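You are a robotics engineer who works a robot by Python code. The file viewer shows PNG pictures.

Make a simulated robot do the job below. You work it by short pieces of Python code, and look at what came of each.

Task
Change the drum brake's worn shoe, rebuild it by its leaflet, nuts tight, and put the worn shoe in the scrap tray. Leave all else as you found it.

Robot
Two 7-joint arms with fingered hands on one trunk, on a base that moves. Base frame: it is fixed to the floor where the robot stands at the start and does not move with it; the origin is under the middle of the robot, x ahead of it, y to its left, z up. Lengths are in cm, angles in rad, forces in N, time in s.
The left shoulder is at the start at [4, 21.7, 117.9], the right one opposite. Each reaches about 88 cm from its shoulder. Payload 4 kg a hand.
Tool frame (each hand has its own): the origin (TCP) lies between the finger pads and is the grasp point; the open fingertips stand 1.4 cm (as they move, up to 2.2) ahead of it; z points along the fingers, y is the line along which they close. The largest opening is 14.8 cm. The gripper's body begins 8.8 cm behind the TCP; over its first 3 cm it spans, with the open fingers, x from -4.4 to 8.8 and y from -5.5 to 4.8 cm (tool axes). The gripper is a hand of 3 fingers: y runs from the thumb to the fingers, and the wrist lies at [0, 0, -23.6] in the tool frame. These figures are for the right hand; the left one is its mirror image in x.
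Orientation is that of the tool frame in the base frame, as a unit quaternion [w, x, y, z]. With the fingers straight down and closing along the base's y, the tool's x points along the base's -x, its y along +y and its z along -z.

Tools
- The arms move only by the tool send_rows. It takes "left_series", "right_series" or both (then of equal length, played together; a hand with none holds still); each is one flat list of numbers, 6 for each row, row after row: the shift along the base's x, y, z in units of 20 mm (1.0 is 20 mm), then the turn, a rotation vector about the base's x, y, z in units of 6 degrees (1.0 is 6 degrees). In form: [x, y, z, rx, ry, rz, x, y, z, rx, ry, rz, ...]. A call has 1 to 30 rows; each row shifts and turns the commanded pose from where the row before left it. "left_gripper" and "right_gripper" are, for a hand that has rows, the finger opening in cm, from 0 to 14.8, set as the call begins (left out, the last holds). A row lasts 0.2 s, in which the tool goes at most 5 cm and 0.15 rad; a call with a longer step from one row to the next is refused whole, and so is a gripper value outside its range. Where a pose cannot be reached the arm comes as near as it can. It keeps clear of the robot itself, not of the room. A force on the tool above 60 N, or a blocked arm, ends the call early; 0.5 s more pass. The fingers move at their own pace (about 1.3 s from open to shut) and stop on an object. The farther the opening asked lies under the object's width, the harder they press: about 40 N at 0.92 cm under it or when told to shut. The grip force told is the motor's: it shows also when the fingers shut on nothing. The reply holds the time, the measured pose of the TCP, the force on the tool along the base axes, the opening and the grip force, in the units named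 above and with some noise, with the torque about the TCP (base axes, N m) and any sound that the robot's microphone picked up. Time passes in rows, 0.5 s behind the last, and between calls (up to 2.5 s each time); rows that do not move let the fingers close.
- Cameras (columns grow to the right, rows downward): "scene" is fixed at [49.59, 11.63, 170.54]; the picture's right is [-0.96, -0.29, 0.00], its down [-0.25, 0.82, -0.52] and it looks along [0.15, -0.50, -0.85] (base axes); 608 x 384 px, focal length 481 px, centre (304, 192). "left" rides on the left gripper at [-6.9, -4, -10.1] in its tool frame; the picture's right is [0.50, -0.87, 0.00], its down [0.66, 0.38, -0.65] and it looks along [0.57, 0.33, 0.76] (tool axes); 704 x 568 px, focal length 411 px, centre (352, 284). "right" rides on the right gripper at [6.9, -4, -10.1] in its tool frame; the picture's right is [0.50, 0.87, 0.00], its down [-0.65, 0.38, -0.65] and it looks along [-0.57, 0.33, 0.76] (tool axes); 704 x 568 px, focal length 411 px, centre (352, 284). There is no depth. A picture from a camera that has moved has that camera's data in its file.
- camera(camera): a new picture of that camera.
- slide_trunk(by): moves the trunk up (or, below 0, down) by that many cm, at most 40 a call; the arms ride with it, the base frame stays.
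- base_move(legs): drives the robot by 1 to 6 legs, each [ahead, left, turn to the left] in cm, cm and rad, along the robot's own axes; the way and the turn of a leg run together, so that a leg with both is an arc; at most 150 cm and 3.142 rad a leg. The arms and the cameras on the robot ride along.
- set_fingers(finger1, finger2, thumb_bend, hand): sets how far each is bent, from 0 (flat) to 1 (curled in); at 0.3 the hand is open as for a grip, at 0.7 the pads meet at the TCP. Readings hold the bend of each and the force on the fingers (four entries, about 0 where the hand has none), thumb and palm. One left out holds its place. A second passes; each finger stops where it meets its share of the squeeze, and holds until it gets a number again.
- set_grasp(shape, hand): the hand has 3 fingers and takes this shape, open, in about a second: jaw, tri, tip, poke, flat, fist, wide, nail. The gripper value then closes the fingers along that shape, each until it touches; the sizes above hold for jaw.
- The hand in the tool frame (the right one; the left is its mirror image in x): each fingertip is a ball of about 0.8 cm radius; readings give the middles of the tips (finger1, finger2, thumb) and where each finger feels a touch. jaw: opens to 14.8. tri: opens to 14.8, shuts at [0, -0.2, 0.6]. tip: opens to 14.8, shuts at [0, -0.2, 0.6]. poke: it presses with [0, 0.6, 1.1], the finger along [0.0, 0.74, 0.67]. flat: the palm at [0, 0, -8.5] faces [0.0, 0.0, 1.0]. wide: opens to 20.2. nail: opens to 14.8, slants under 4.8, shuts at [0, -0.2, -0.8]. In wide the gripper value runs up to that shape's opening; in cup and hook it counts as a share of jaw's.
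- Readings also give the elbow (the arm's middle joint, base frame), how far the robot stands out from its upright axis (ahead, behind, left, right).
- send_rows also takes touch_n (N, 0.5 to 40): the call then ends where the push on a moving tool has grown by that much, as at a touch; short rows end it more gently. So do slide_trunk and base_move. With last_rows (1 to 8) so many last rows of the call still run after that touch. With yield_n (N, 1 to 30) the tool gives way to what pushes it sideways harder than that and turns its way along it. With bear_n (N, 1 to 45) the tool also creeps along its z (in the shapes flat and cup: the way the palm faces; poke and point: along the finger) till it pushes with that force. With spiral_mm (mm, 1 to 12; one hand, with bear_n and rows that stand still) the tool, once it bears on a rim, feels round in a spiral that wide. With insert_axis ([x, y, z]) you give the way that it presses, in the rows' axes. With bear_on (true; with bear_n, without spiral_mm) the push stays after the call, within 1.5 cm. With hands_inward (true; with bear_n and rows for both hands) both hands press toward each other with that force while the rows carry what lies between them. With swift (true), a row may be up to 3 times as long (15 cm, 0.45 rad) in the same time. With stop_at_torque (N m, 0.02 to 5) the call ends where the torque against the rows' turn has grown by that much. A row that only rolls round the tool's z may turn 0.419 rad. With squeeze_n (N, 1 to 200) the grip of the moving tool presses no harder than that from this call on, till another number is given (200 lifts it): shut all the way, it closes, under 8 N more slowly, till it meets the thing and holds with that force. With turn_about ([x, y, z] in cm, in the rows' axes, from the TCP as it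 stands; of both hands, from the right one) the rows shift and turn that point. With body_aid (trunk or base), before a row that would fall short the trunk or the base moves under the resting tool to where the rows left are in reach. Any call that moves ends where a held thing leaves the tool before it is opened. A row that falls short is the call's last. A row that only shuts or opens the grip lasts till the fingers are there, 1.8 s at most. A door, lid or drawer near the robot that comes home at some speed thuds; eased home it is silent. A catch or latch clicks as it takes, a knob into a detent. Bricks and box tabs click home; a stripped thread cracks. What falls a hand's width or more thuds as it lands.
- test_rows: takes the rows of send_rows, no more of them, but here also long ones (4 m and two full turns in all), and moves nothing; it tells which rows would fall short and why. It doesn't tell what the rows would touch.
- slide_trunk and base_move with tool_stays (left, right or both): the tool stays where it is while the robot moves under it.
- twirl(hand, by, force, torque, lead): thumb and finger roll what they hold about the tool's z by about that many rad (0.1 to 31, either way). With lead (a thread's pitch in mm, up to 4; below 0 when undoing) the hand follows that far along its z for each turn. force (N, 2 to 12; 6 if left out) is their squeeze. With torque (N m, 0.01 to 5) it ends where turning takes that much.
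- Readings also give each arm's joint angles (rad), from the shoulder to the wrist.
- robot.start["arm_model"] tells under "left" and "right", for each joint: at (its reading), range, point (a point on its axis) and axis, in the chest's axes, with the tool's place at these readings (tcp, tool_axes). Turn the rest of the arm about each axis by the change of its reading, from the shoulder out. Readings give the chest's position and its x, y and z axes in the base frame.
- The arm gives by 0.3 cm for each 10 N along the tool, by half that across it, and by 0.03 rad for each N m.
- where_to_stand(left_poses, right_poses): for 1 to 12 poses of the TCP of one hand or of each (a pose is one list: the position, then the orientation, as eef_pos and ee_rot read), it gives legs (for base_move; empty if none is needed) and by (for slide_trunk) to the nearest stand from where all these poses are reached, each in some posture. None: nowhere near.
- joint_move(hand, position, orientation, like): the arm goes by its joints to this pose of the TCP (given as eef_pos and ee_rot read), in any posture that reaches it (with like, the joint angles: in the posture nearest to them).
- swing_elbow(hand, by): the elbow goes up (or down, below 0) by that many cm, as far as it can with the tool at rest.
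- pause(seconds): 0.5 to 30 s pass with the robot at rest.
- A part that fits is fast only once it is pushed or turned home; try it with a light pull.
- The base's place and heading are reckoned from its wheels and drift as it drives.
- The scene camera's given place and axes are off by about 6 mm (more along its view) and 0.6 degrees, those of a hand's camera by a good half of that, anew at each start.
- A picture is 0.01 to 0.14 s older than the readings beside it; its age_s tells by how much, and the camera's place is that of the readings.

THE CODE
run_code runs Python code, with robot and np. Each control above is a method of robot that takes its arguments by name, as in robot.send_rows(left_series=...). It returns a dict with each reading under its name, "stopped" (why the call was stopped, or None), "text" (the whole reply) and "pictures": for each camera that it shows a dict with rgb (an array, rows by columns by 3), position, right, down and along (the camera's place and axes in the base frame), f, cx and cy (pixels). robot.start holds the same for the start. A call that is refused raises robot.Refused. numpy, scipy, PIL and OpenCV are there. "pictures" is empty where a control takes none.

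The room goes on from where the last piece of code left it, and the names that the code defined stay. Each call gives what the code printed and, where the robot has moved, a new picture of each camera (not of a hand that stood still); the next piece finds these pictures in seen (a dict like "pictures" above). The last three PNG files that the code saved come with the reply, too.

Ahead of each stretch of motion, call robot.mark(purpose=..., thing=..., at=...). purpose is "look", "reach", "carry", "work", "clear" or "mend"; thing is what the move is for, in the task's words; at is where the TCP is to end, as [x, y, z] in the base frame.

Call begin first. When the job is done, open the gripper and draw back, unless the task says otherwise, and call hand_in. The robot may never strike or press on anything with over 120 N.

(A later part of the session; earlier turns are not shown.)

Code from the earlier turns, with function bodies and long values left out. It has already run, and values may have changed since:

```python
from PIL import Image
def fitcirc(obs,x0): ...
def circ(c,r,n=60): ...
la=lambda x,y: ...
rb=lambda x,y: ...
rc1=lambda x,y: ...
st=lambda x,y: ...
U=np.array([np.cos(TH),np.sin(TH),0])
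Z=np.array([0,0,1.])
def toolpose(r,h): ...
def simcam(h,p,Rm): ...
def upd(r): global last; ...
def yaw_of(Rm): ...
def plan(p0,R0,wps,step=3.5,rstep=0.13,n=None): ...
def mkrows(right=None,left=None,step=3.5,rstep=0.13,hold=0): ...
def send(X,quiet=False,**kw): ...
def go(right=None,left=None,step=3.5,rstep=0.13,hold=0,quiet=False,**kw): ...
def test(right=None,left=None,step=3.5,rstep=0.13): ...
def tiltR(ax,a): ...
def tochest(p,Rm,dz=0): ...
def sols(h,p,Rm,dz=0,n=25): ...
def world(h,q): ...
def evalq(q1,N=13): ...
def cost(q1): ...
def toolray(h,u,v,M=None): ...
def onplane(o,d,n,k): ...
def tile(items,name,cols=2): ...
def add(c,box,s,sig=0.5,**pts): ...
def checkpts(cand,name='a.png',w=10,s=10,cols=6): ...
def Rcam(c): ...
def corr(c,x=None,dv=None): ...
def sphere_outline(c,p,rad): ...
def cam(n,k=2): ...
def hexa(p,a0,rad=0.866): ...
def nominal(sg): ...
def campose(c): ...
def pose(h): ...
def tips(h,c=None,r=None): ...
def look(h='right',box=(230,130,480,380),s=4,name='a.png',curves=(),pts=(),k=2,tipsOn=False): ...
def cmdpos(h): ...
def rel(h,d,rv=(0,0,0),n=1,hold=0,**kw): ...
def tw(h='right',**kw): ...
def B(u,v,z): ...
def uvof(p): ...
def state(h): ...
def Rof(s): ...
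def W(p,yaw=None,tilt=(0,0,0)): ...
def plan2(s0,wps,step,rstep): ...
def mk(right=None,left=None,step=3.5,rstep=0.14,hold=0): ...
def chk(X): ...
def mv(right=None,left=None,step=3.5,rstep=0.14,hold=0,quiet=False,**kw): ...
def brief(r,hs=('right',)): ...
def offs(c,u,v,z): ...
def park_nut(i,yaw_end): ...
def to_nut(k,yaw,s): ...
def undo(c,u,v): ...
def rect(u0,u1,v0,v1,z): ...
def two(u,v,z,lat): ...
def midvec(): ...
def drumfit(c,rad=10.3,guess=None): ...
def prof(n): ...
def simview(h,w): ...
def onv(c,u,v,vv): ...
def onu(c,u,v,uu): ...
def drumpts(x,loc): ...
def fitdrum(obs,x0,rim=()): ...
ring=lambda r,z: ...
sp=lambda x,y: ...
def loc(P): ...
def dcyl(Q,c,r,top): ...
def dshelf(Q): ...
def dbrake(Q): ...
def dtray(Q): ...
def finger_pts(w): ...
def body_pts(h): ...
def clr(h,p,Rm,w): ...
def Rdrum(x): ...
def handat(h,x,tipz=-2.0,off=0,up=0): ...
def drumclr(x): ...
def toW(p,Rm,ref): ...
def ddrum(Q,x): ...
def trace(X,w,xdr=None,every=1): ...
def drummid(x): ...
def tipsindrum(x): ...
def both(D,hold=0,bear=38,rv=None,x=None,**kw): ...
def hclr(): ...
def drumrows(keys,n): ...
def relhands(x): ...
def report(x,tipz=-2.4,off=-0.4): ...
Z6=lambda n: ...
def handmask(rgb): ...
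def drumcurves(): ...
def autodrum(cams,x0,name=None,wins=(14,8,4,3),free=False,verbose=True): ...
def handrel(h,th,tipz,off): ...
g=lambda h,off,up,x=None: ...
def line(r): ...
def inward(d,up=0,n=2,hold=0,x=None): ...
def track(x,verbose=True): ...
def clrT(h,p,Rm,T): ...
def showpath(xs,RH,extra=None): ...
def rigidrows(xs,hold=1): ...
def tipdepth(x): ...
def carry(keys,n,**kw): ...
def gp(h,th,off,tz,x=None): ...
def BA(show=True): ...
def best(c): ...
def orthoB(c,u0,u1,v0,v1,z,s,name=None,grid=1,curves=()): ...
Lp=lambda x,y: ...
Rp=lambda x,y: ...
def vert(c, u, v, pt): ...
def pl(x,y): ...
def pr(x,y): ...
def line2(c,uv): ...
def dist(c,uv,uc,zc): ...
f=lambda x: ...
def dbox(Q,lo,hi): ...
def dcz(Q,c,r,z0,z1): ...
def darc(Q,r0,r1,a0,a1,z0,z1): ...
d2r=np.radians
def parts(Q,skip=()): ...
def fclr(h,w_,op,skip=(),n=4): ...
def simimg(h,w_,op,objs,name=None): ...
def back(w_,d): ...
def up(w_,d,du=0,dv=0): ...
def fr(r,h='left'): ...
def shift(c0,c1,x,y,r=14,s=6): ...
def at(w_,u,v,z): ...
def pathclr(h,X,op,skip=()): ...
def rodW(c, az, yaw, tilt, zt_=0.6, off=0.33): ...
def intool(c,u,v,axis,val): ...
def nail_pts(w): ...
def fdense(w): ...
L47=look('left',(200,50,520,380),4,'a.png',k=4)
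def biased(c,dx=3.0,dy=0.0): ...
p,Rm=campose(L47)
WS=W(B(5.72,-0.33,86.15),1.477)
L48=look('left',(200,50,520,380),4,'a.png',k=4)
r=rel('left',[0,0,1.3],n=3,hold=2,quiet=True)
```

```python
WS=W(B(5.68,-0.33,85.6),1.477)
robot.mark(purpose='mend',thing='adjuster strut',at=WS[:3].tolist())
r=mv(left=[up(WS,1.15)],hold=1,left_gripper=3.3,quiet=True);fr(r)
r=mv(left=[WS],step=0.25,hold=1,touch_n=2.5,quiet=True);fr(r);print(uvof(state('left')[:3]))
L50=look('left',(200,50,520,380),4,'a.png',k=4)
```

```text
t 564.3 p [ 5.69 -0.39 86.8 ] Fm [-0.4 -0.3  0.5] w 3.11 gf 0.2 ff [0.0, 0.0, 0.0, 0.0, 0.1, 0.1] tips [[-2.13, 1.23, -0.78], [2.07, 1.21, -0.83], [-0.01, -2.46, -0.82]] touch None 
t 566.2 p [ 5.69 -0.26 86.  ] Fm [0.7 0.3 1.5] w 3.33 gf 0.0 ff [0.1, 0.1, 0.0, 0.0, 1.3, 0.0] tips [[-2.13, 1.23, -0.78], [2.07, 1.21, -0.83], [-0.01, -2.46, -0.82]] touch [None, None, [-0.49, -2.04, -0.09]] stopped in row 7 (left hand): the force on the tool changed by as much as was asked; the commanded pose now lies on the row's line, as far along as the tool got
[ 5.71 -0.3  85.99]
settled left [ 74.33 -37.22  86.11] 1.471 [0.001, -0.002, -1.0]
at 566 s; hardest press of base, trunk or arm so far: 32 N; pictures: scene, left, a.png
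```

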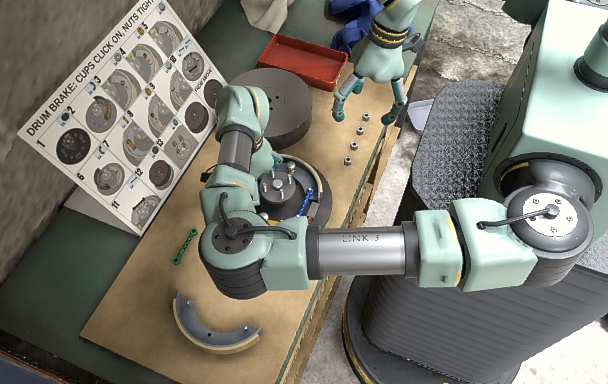

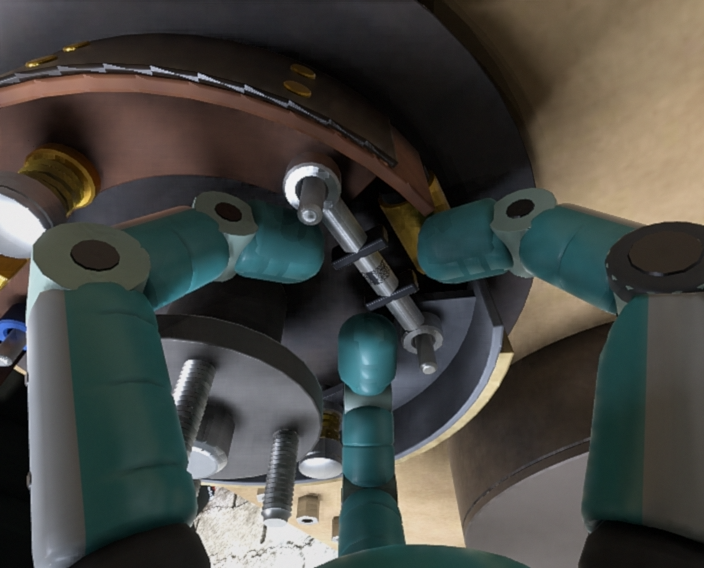

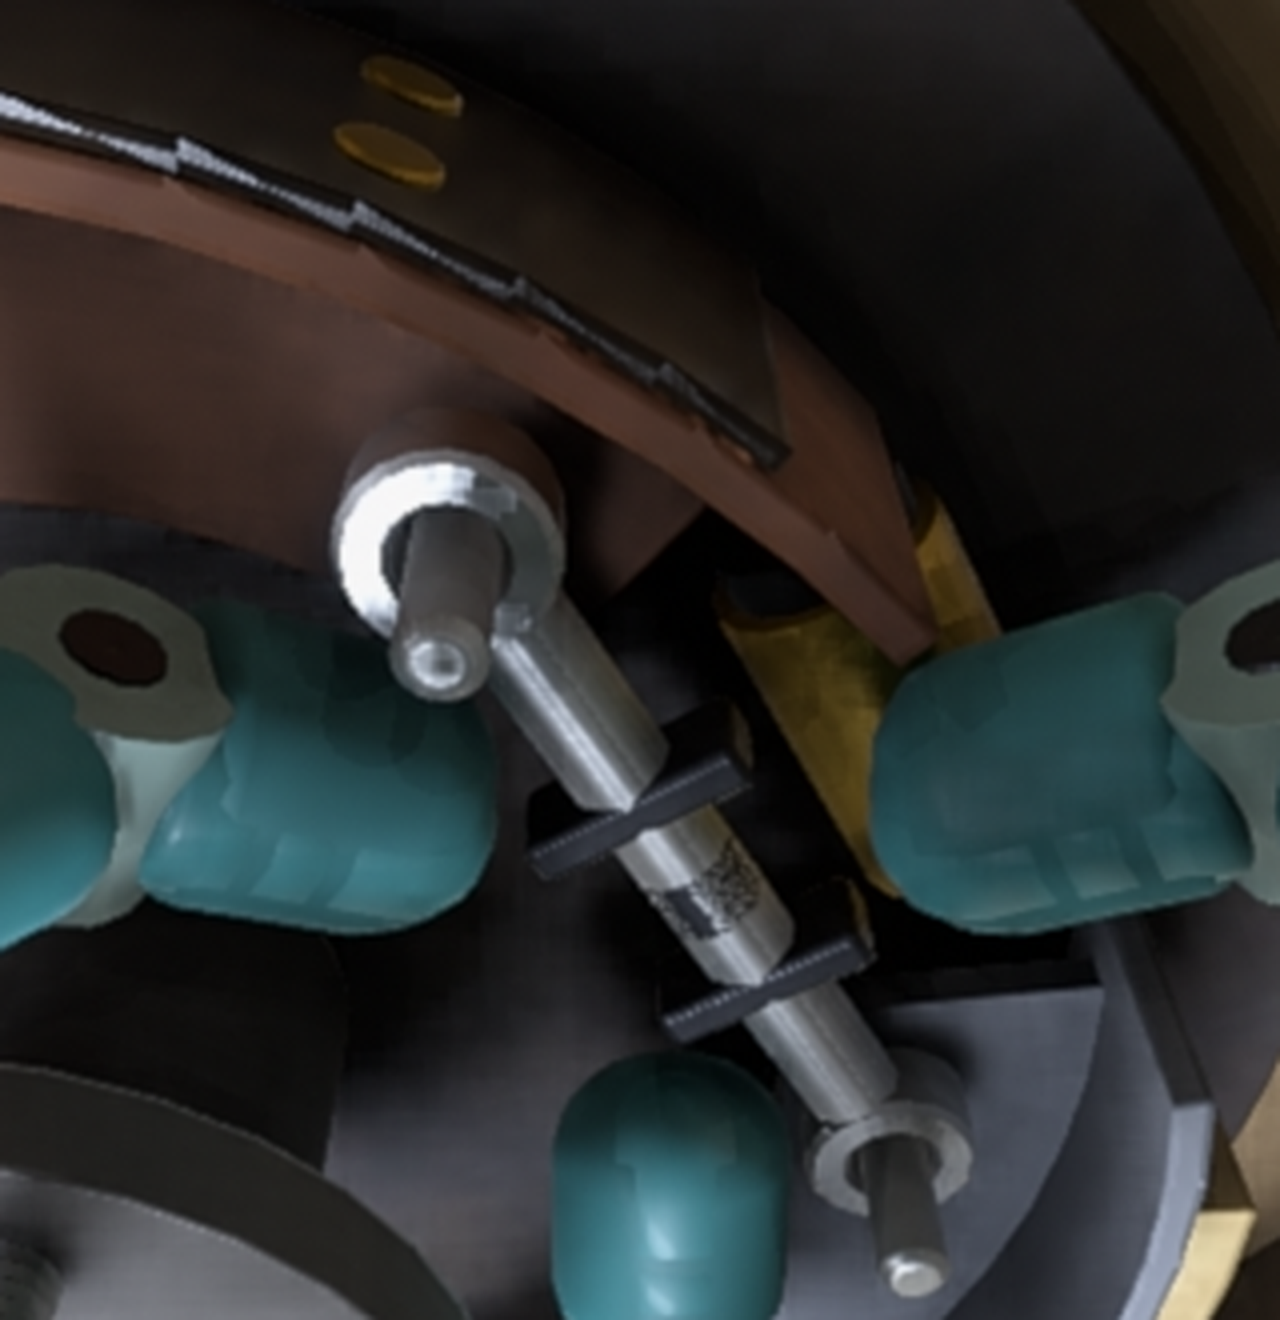

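```python
WS=W(B(5.70,-0.30,85.88),1.477,np.cross(Z,U)*d2r(-4))
print([fclr('left',up(WS,d),o) for d,o in ((0,-3.3),(0,-2.2),(1,-2.2),(2,-2.2),(3,-2.2))])
r=mv(left=[WS],step=0.25,rstep=0.025,hold=1,touch_n=3,quiet=True);fr(r)
r=rel('left',[0,0,0],hold=2,left_gripper=0,squeeze_n=5,quiet=True);fr(r)
L51=look('left',(200,50,520,380),4,'a.png',k=4)
```

```text
[[('webR', -0.2), ('wcyl', -0.17), ('webL', -0.02), ('studs', 0.33)], [('wcyl', -0.31), ('webR', -0.21), ('webL', -0.09), ('studs', 0.33)], [('flange', 0.32), ('pins', 0.49), ('webR', 0.67), ('wcyl', 0.69)], [('flange', 0.09), ('pins', 0.77), ('studs', 0.79), ('rimR', 1.26)], [('flange', 0.09), ('studs', 0.79), ('pins', 1.42), ('rimR', 1.76)]]
t 567.5 p [ 5.71 -0.24 85.99] Fm [0.9 0.6 1.7] w 3.36 gf 0.1 ff [0.0, 0.0, 0.0, 0.0, 1.5, 0.1] tips [[-2.13, 1.23, -0.78], [2.07, 1.21, -0.83], [0.06, -2.52, -0.79]] touch [None, None, [0.31, -2.03, -0.01]] 
t 569.5 p [ 5.75 -0.33 85.98] Fm [-0.1 -0.1  0.4] w 1.77 gf 5.5 ff [3.0, 3.7, 0.0, 0.1, 3.0, 0.0] tips [[-1.59, 0.87, -0.84], [1.66, 0.98, -0.92], [-0.05, -1.21, -0.88]] touch [[-1.13, 0.49, -0.89], [1.2, 0.53, -0.76], [0.09, -0.77, -0.39]] 
settled left [ 74.26 -37.31  85.9 ] 1.48 [0.076, -0.0, -0.997]
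at 569 s; hardest press of base, trunk or arm so far: 32 N; pictures: scene, left, a.png
```

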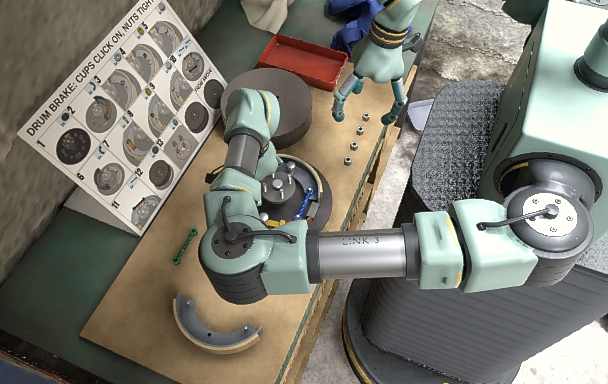

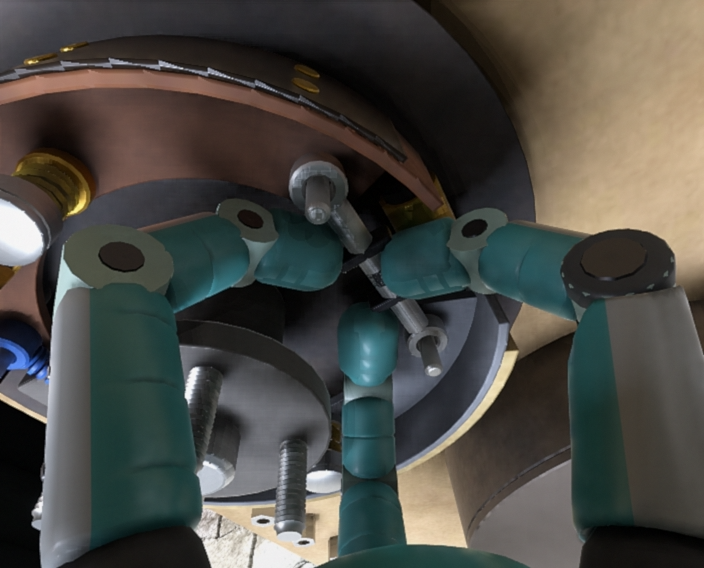

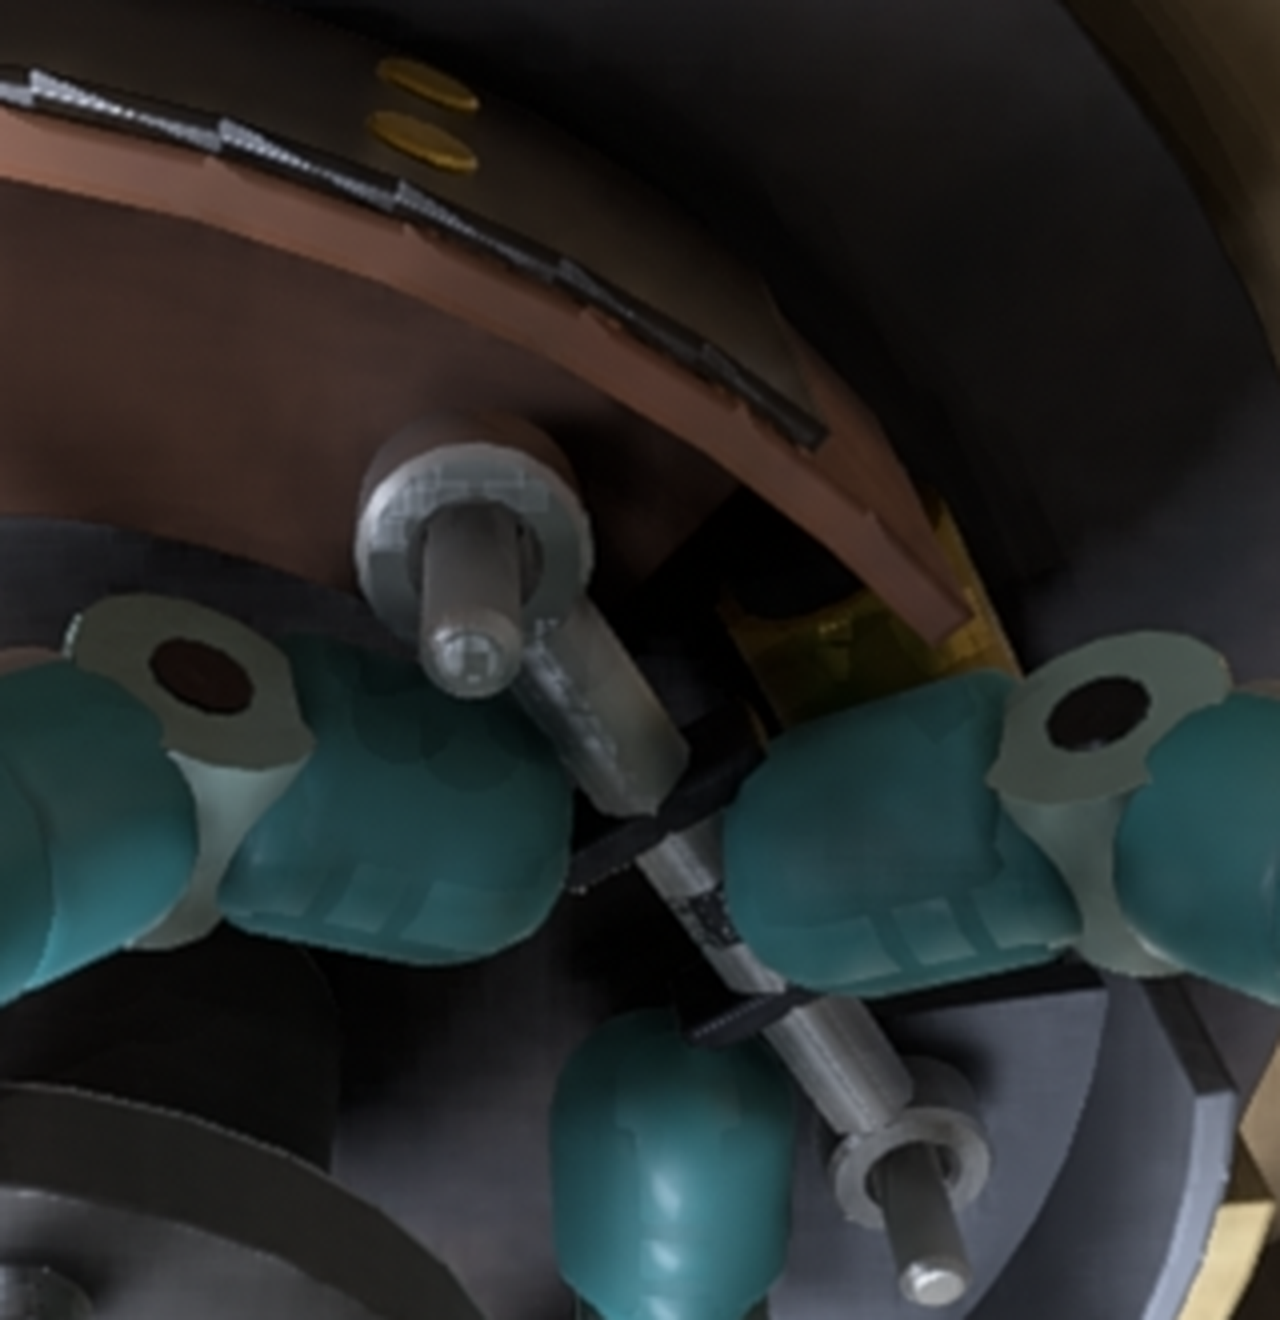

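```python
robot.mark(purpose='work',thing='adjuster strut',at=(WS[:3]+Z*1.2).tolist())
r=rel('left',[0,0,1.2],n=4,hold=2,quiet=True);fr(r)
L52=look('left',(200,50,520,380),3,'a.png',k=4)
R52=look('right',(235,195,355,320),8,'b.png',k=4)
```

```text
t 570.8 p [ 5.64 -0.32 86.73] Fm [-0.4  0.5  0.7] w 1.43 gf 5.3 ff [0.0, 0.0, 0.1, 0.0, 0.0, 0.1] tips [[-1.34, 0.71, -1.05], [1.37, 0.72, -0.99], [0.04, -1.04, -1.01]] touch None stopped in row 5 (left hand): the held thing left the tool; the commanded pose is now the measured one
settled left [ 74.34 -37.33  86.75] 1.48 [0.076, -0.002, -0.997]
settled right [ 56.13 -50.7  101.92] 0.372 [0.129, 0.145, -0.981]
at 572 s; hardest press of base, trunk or arm so far: 32 N; pictures: scene, left, a.png, b.png
```

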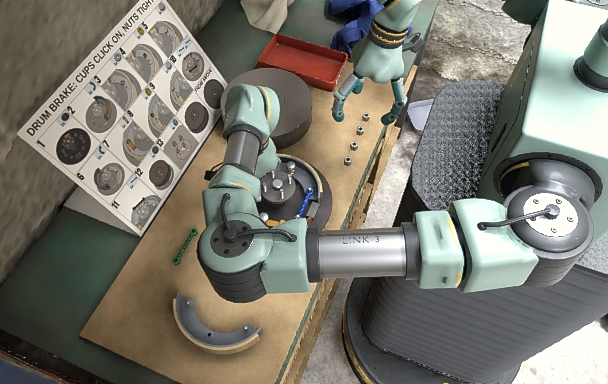

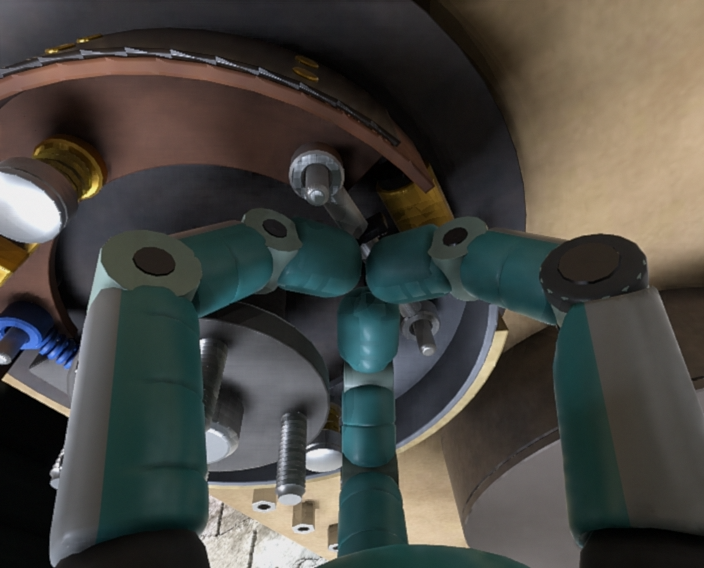

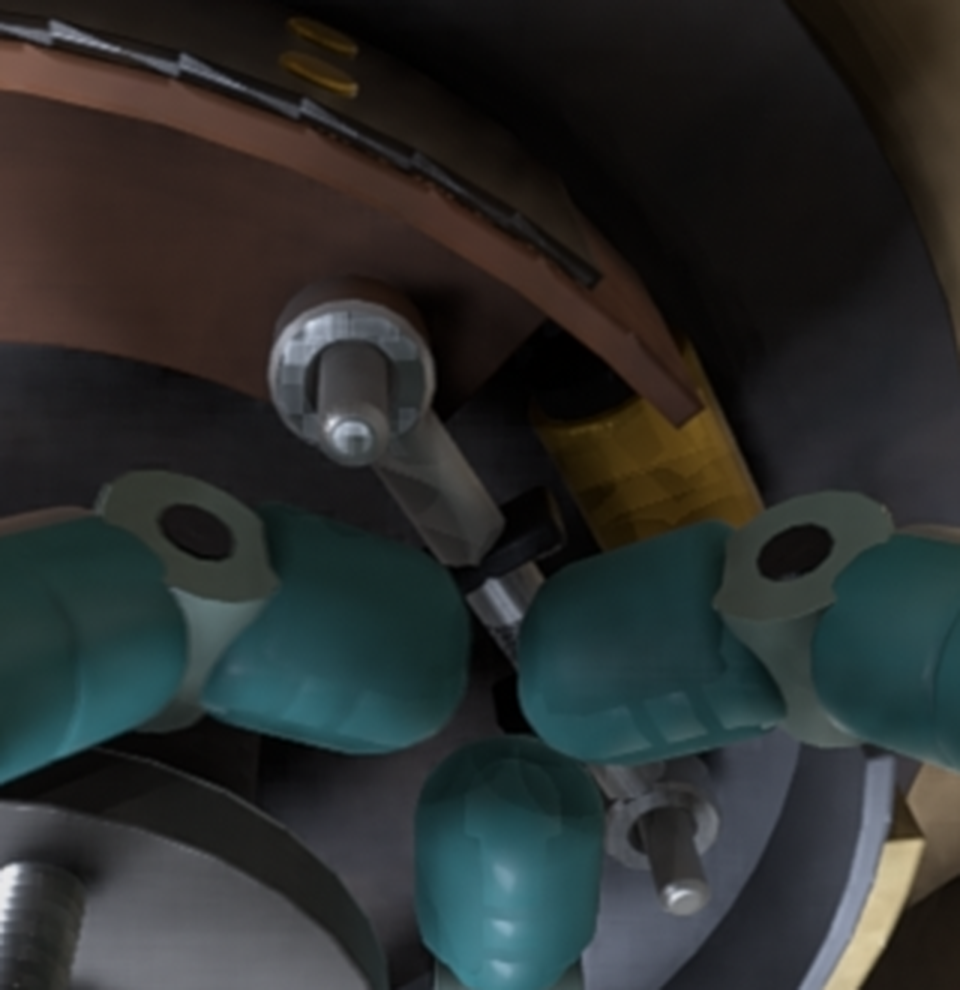

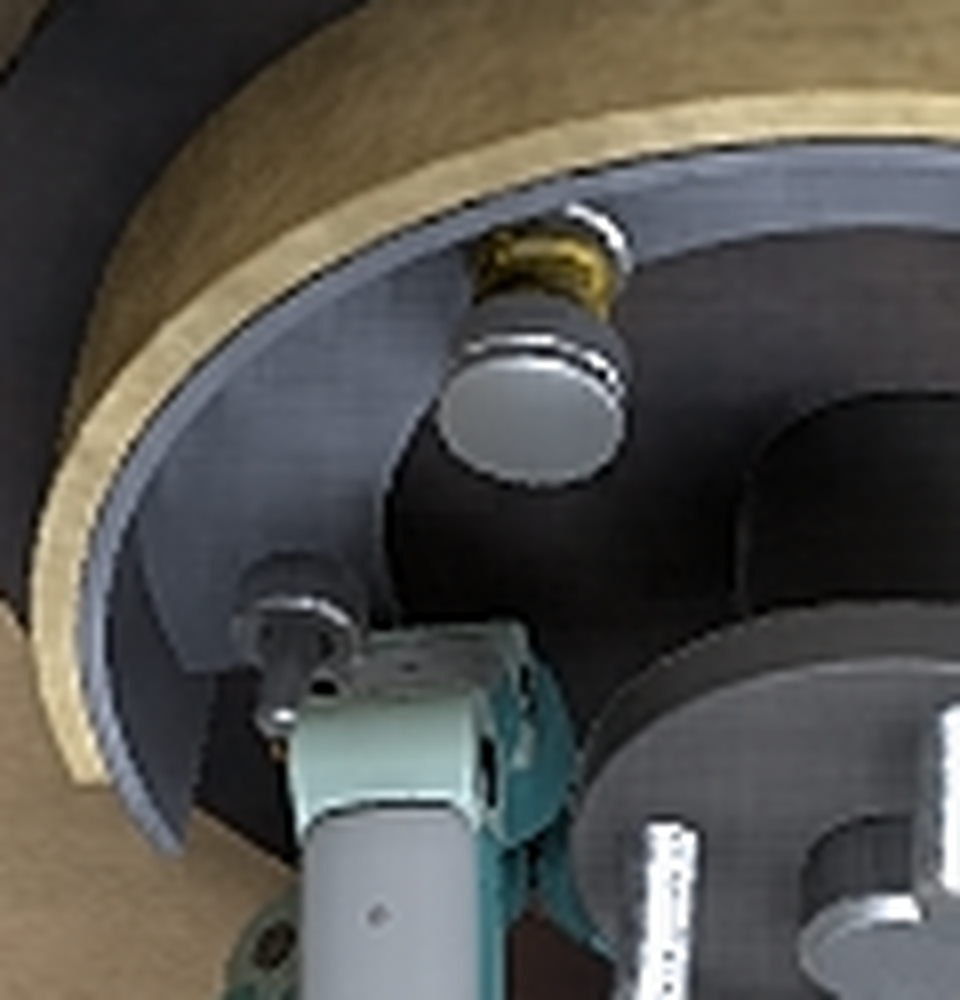

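```python
ims=[orthoB(biased(c),4,8,-5,4.5,86.8,130) for c in (L50,L48,L51)]
ims=[(255*(i/255.)**0.7).astype(np.uint8) for i in ims]
Image.fromarray(np.vstack(ims)).save('a.png')
r=upd(robot.pause(seconds=0.5));fr(r)
```

```text
t 572.0 p [ 5.61 -0.33 86.71] Fm [-0.   0.2  0.1] w 0.0 gf 5.4 ff [0.1, 0.0, 0.0, 0.0, 0.1, 0.0] tips [[-0.7, 0.32, -0.58], [0.86, 0.41, -0.68], [0.02, -0.58, -0.69]] touch None
at 572 s; hardest press of base, trunk or arm so far: 32 N; pictures: scene, left, a.png
```

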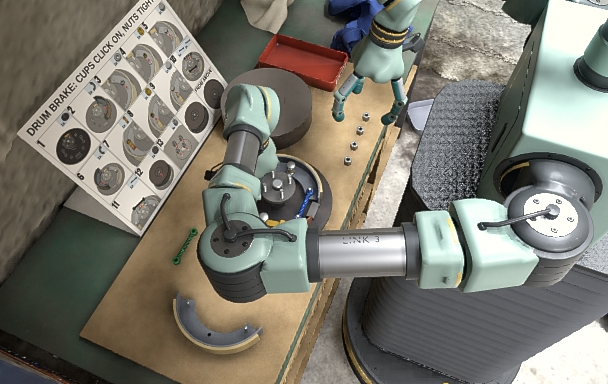

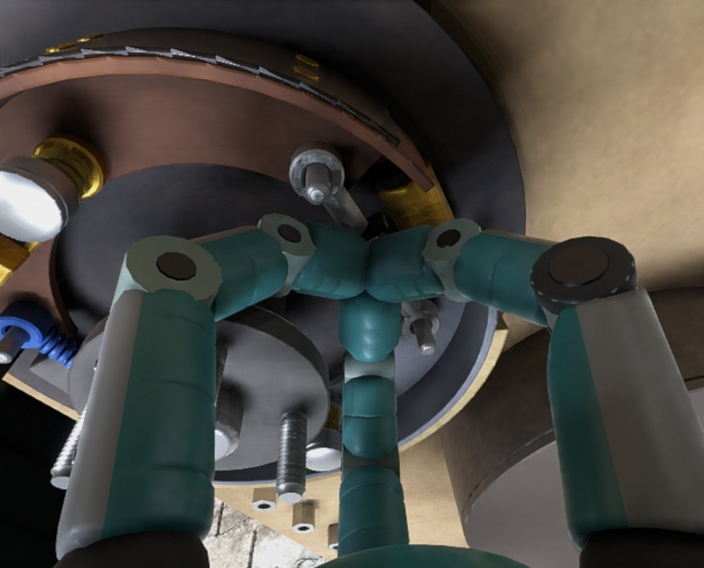

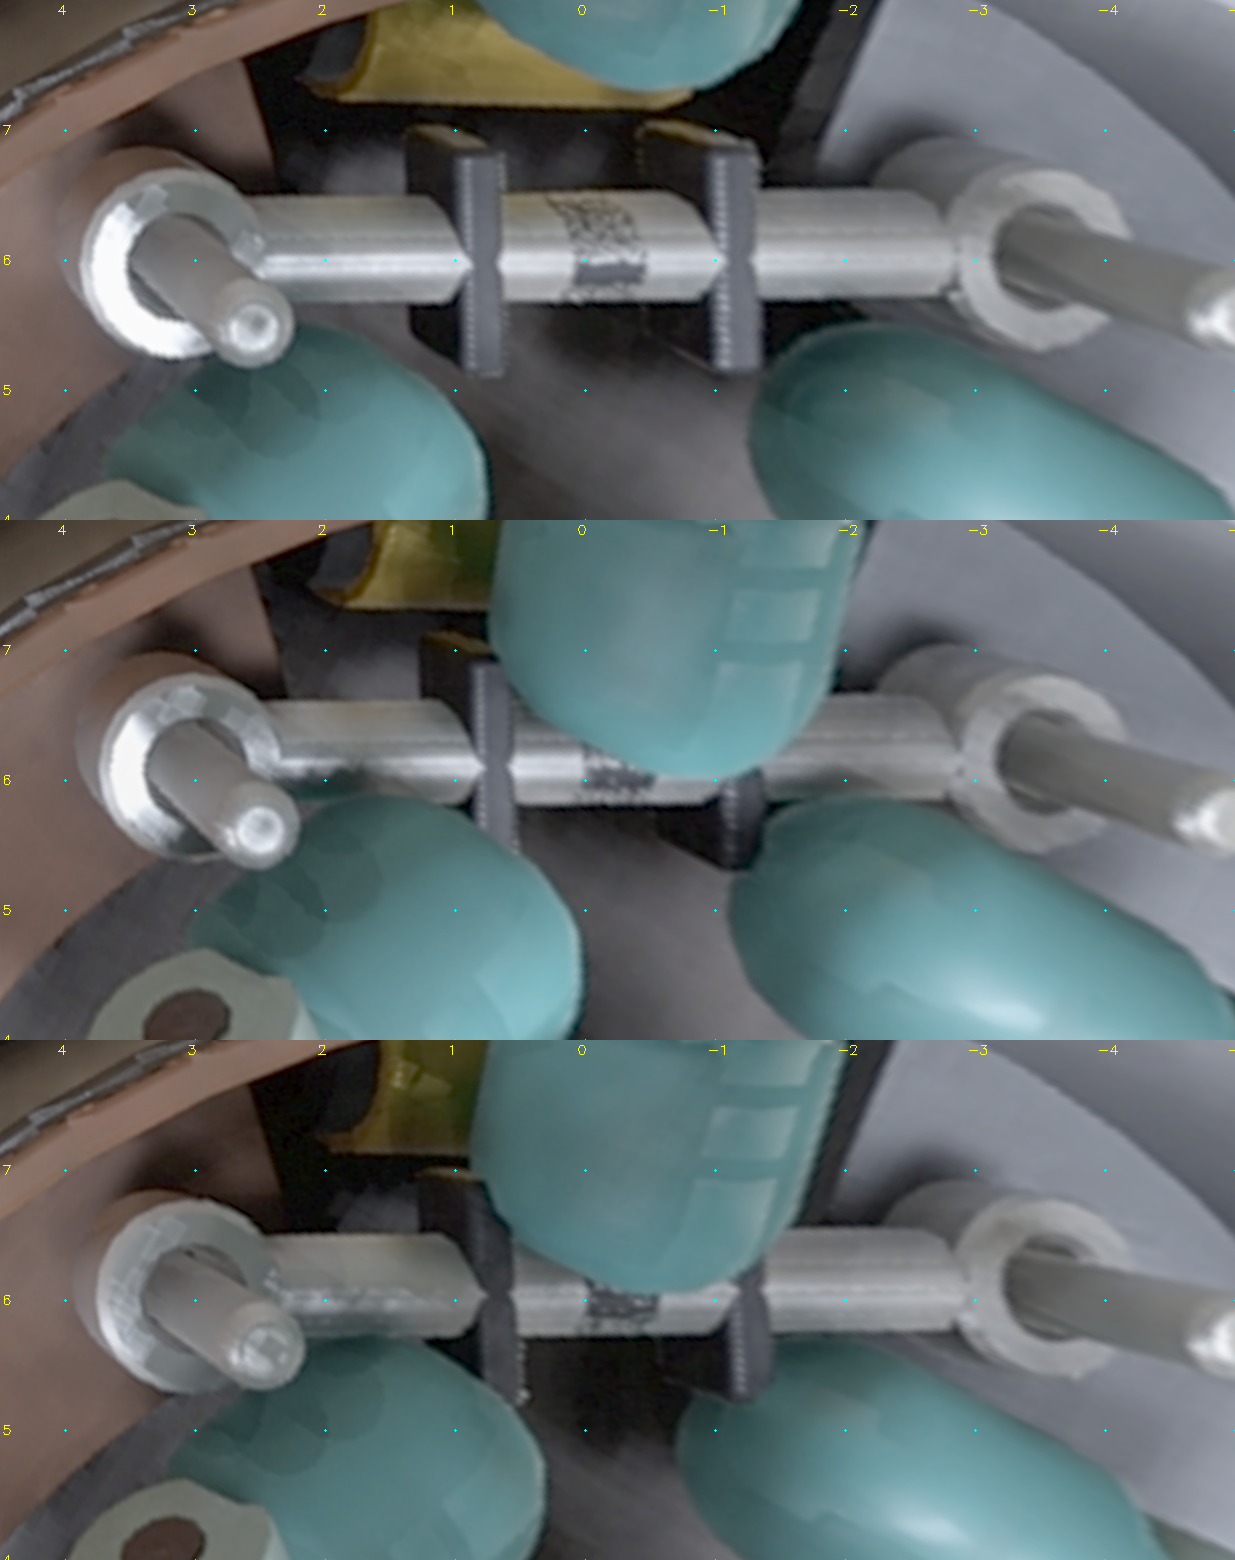

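```python
WS=W(B(5.75,-0.28,85.78),1.477,np.cross(Z,U)*d2r(-10))
print([fclr('left',up(WS,d),o,n=6) for d,o in ((0,-3.2),(1,-2.2),(2,-2.2),(3,-2.2))])
robot.mark(purpose='mend',thing='adjuster strut',at=WS[:3].tolist())
s0=state('left')
r=rel('left',[0,0,0.1],hold=1,left_gripper=3.2,quiet=True);fr(r)
r=mv(left=[up(WS,0.55),WS],step=0.25,rstep=0.04,hold=1,touch_n=3,quiet=True);fr(r);print(uvof(state('left')[:3]),state('left')[3:])
L53=look('left',(200,50,520,380),4,'a.png',k=4)
```

```text
[[('studs', -0.34), ('webR', -0.32), ('webL', -0.13), ('wcyl', -0.06), ('cupR', 0.39), ('cupL', 0.47)], [('flange', 0.28), ('webR', 0.47), ('pins', 0.53), ('webL', 0.53), ('studs', 0.57), ('wcyl', 0.79)], [('flange', 0.09), ('pins', 0.69), ('studs', 0.76), ('rimL', 1.33), ('rimR', 1.34), ('webR', 1.43)], [('flange', 0.06), ('studs', 0.74), ('pins', 1.27), ('hub', 1.81), ('rimR', 1.85), ('rimL', 1.85)]]
t 573.1 p [ 5.64 -0.37 86.76] Fm [ 0.6 -0.1  0.6] w 3.01 gf 0.1 ff [0.0, 0.0, 0.0, 0.1, 0.0, 0.0] tips [[-2.12, 1.19, -0.84], [2.13, 1.17, -0.85], [0.01, -2.39, -0.7]] touch None 
t 574.7 p [ 5.78 -0.32 85.92] Fm [ 0.3 -0.1 -0.9] w 3.04 gf 0.0 ff [0.0, 0.1, 0.0, 0.0, 0.1, 0.0] tips [[-2.12, 1.19, -0.84], [2.13, 1.17, -0.85], [0.01, -2.39, -0.7]] touch None 
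[ 5.74 -0.25 85.81] [ 1.48 -0.02 -0.17 -0.  ]
settled left [ 74.36 -37.36  85.81] 1.481 [0.171, -0.017, -0.985]
at 575 s; hardest press of base, trunk or arm so far: 32 N; pictures: scene, left, a.png
```

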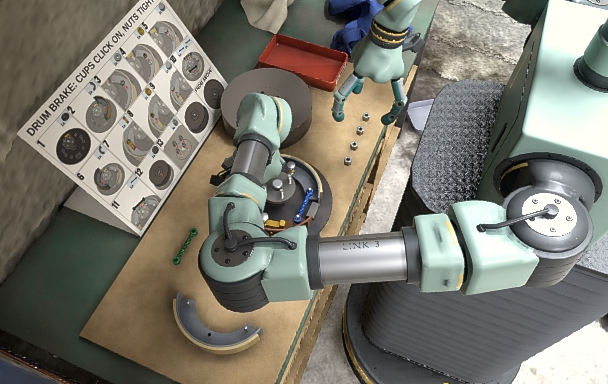

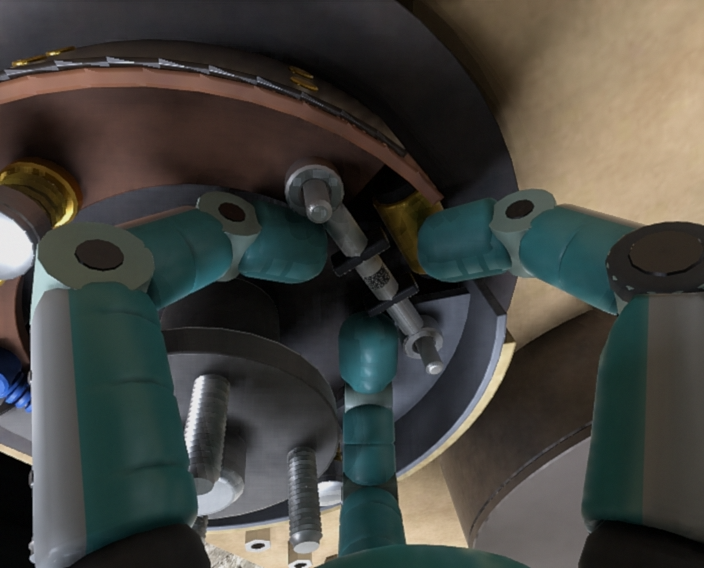

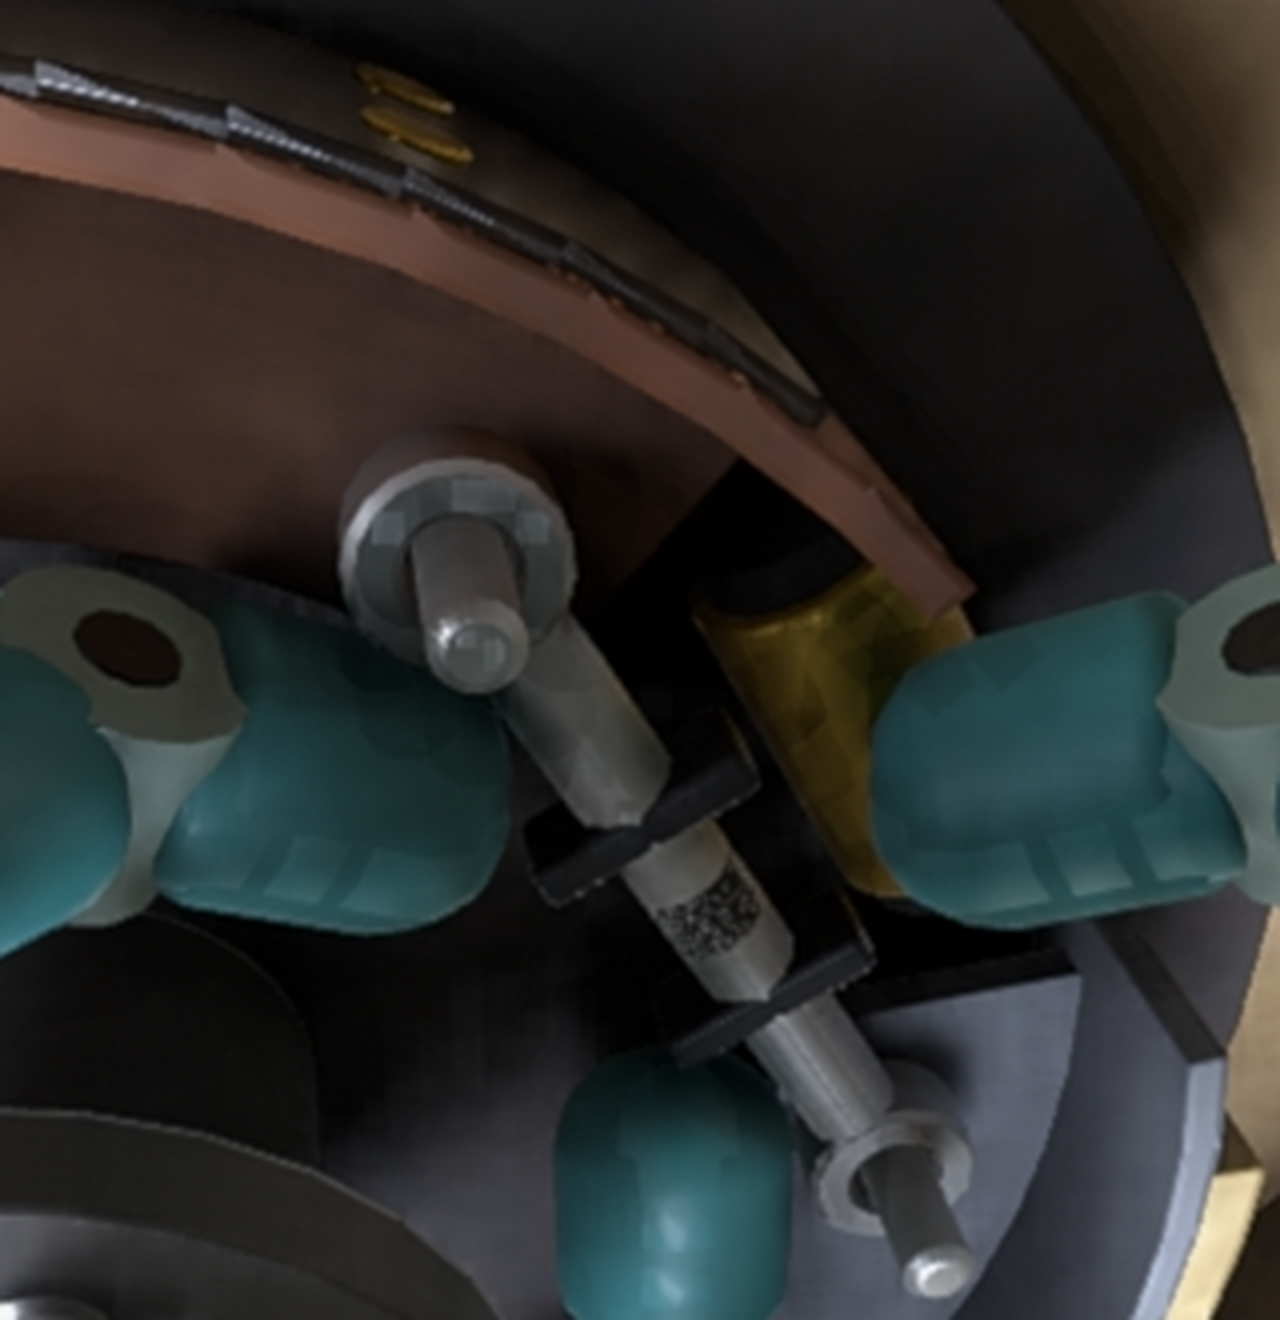

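```python
r=rel('left',[0,0,-0.25],n=2,hold=1,touch_n=2.5,quiet=True);fr(r)
r=rel('left',[0,0,0],hold=2,left_gripper=0,squeeze_n=5,quiet=True);fr(r)
L54=cam('left',2)
robot.mark(purpose='work',thing='adjuster strut',at=(WS[:3]+Z*0.8).tolist())
LL=[]
for i in range(3):
    r=rel('left',[0,0,0.25],n=1,hold=2,quiet=True);fr(r);LL.append(cam('left',2))
    if r['stopped']: break
tile([(c,(260,130,480,400),3) for c in [L54]+LL],'a.png')
```

```text
t 575.4 p [ 5.7  -0.29 85.69] Fm [-0.6 -1.   2.4] w 3.06 gf 0.0 ff [0.1, 0.0, 0.1, 0.0, 2.0, 0.1] tips [[-2.12, 1.19, -0.84], [2.13, 1.17, -0.85], [0.01, -2.39, -0.7]] touch [None, None, [0.02, -1.91, -0.02]] 
t 577.2 p [ 5.65 -0.37 85.62] Fm [-0.5 -0.1  1. ] w 1.91 gf 3.6 ff [2.1, 2.5, 0.0, 0.0, 1.5, 0.0] tips [[-1.6, 0.82, -0.85], [1.5, 0.99, -0.93], [0.03, -1.48, -0.87]] touch [[-1.16, 0.32, -0.83], [1.29, 0.41, -0.82], [-0.07, -0.83, -0.77]] 
t 578.3 p [ 5.61 -0.35 85.86] Fm [-2.4  0.7 -0.4] w 1.77 gf 5.1 ff [2.3, 2.7, 0.1, 0.1, 1.2, 0.0] tips [[-1.4, 0.87, -0.9], [1.57, 0.85, -0.83], [-0.01, -1.46, -0.91]] touch [[-1.11, 0.4, -0.78], [1.31, 0.39, -0.71], [0.01, -0.81, -0.56]] 
t 579.1 p [ 5.59 -0.22 85.99] Fm [-3.6 -0.5 -1.7] w 1.72 gf 4.9 ff [2.8, 3.8, 0.1, 0.1, 1.1, 0.0] tips [[-1.56, 0.82, -0.91], [1.57, 0.85, -0.83], [-0.01, -1.46, -0.91]] touch [[-1.23, 0.36, -0.52], [1.42, 0.47, -0.59], [0.2, -0.82, -0.25]] 
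t 579.8 p [ 5.45 -0.28 86.23] Fm [-3.6  0.3 -2.2] w 1.72 gf 5.1 ff [2.9, 3.9, 0.0, 0.0, 1.3, 0.1] tips [[-1.56, 0.82, -0.91], [1.57, 0.85, -0.83], [-0.01, -1.46, -0.91]] touch [[-1.14, 0.45, -0.59], [1.31, 0.35, -0.53], [0.24, -0.79, -0.38]]
at 580 s; hardest press of base, trunk or arm so far: 32 N; pictures: scene, left, a.png
```

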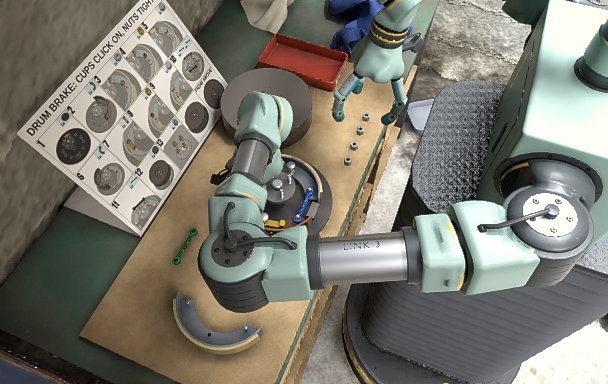

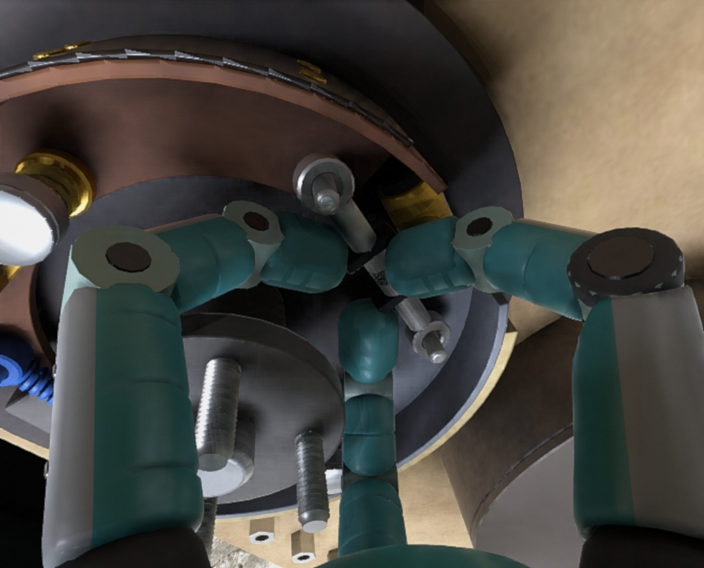

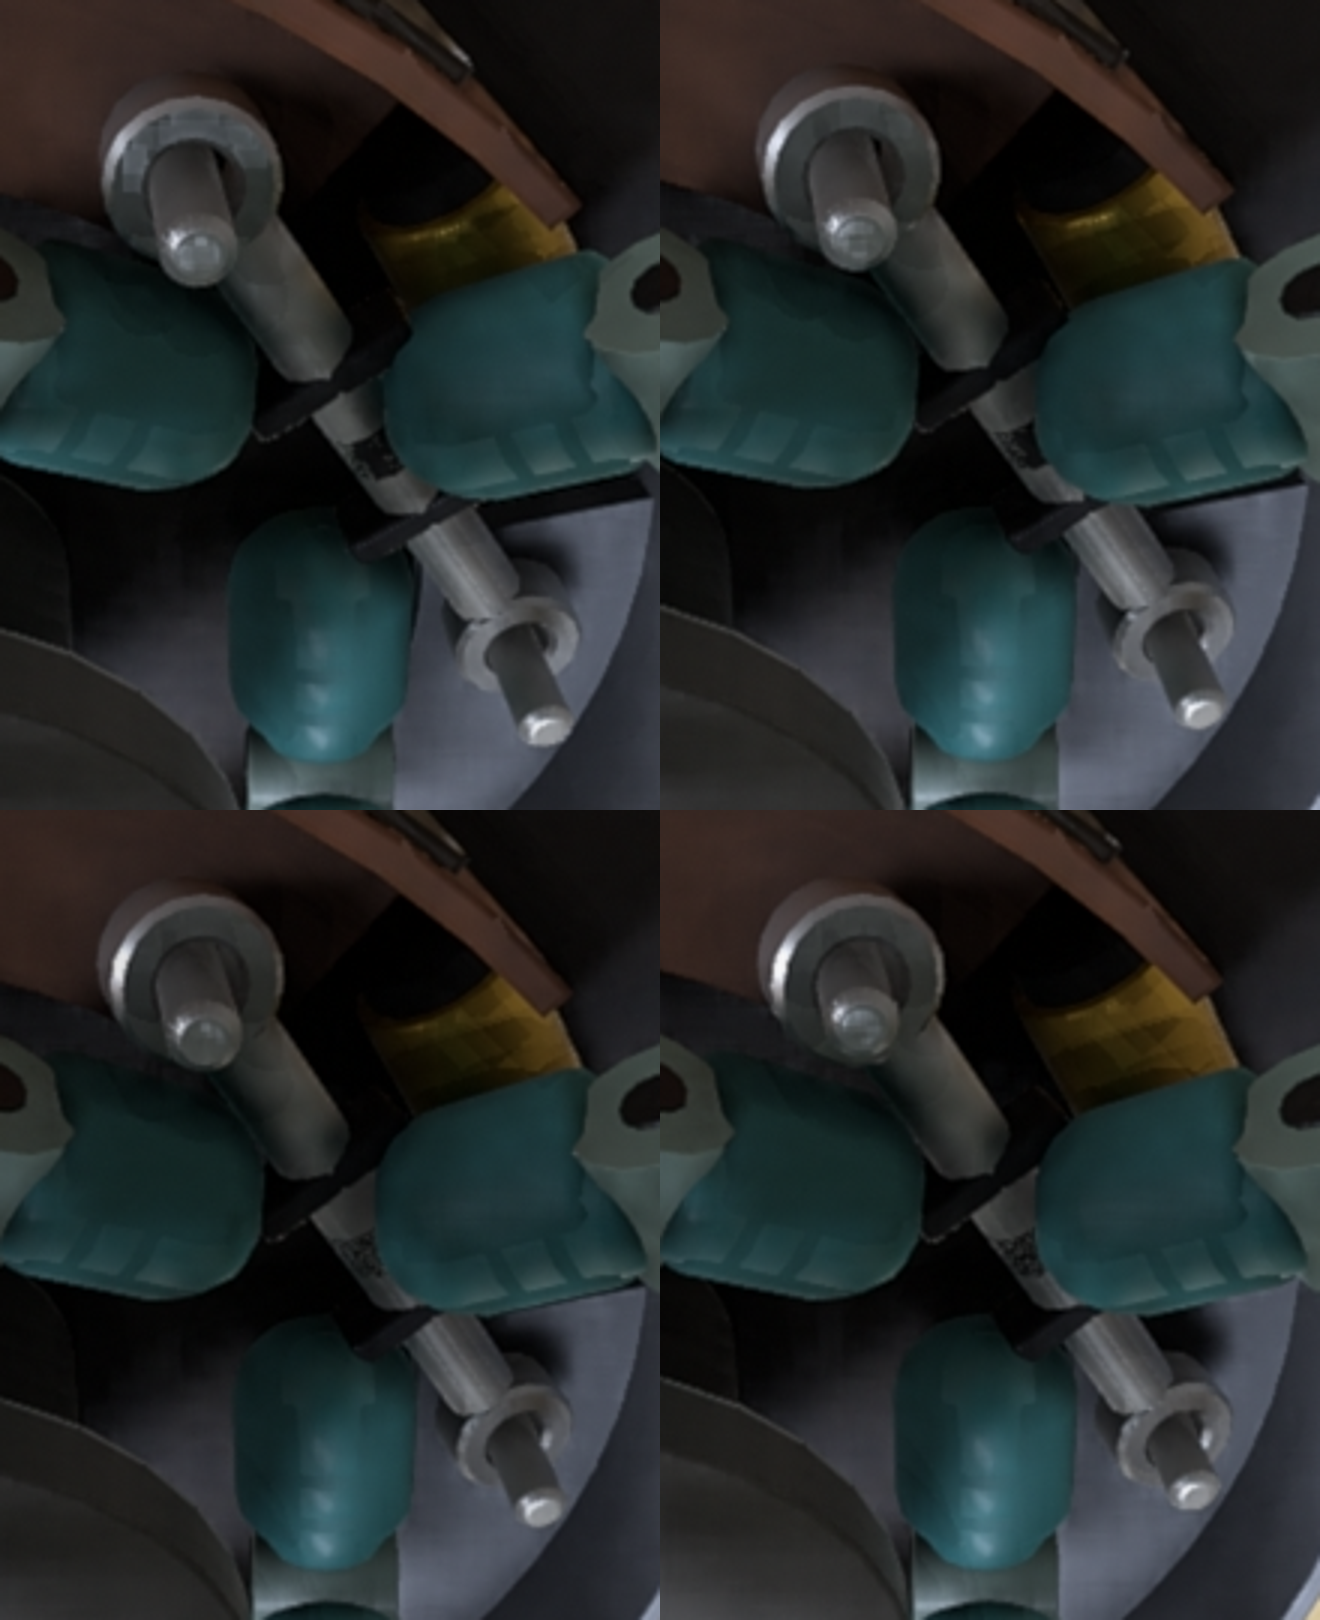

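```python
r=rel('left',-0.15*U,n=1,hold=3,quiet=True);fr(r)
L55=look('left',(260,130,480,400),4,'a.png',k=2)
```

```text
t 580.7 p [ 5.43 -0.29 86.25] Fm [-2.4  0.2 -1.7] w 1.72 gf 4.9 ff [2.7, 3.8, 0.0, 0.1, 1.8, 0.1] tips [[-1.56, 0.82, -0.91], [1.48, 0.89, -0.86], [-0.01, -1.46, -0.91]] touch [[-1.11, 0.43, -0.47], [1.2, 0.35, -0.49], [0.24, -0.78, -0.33]] 
settled left [ 74.09 -37.23  86.22] 1.481 [0.171, -0.018, -0.985]
at 581 s; hardest press of base, trunk or arm so far: 32 N; pictures: scene, a.png
```

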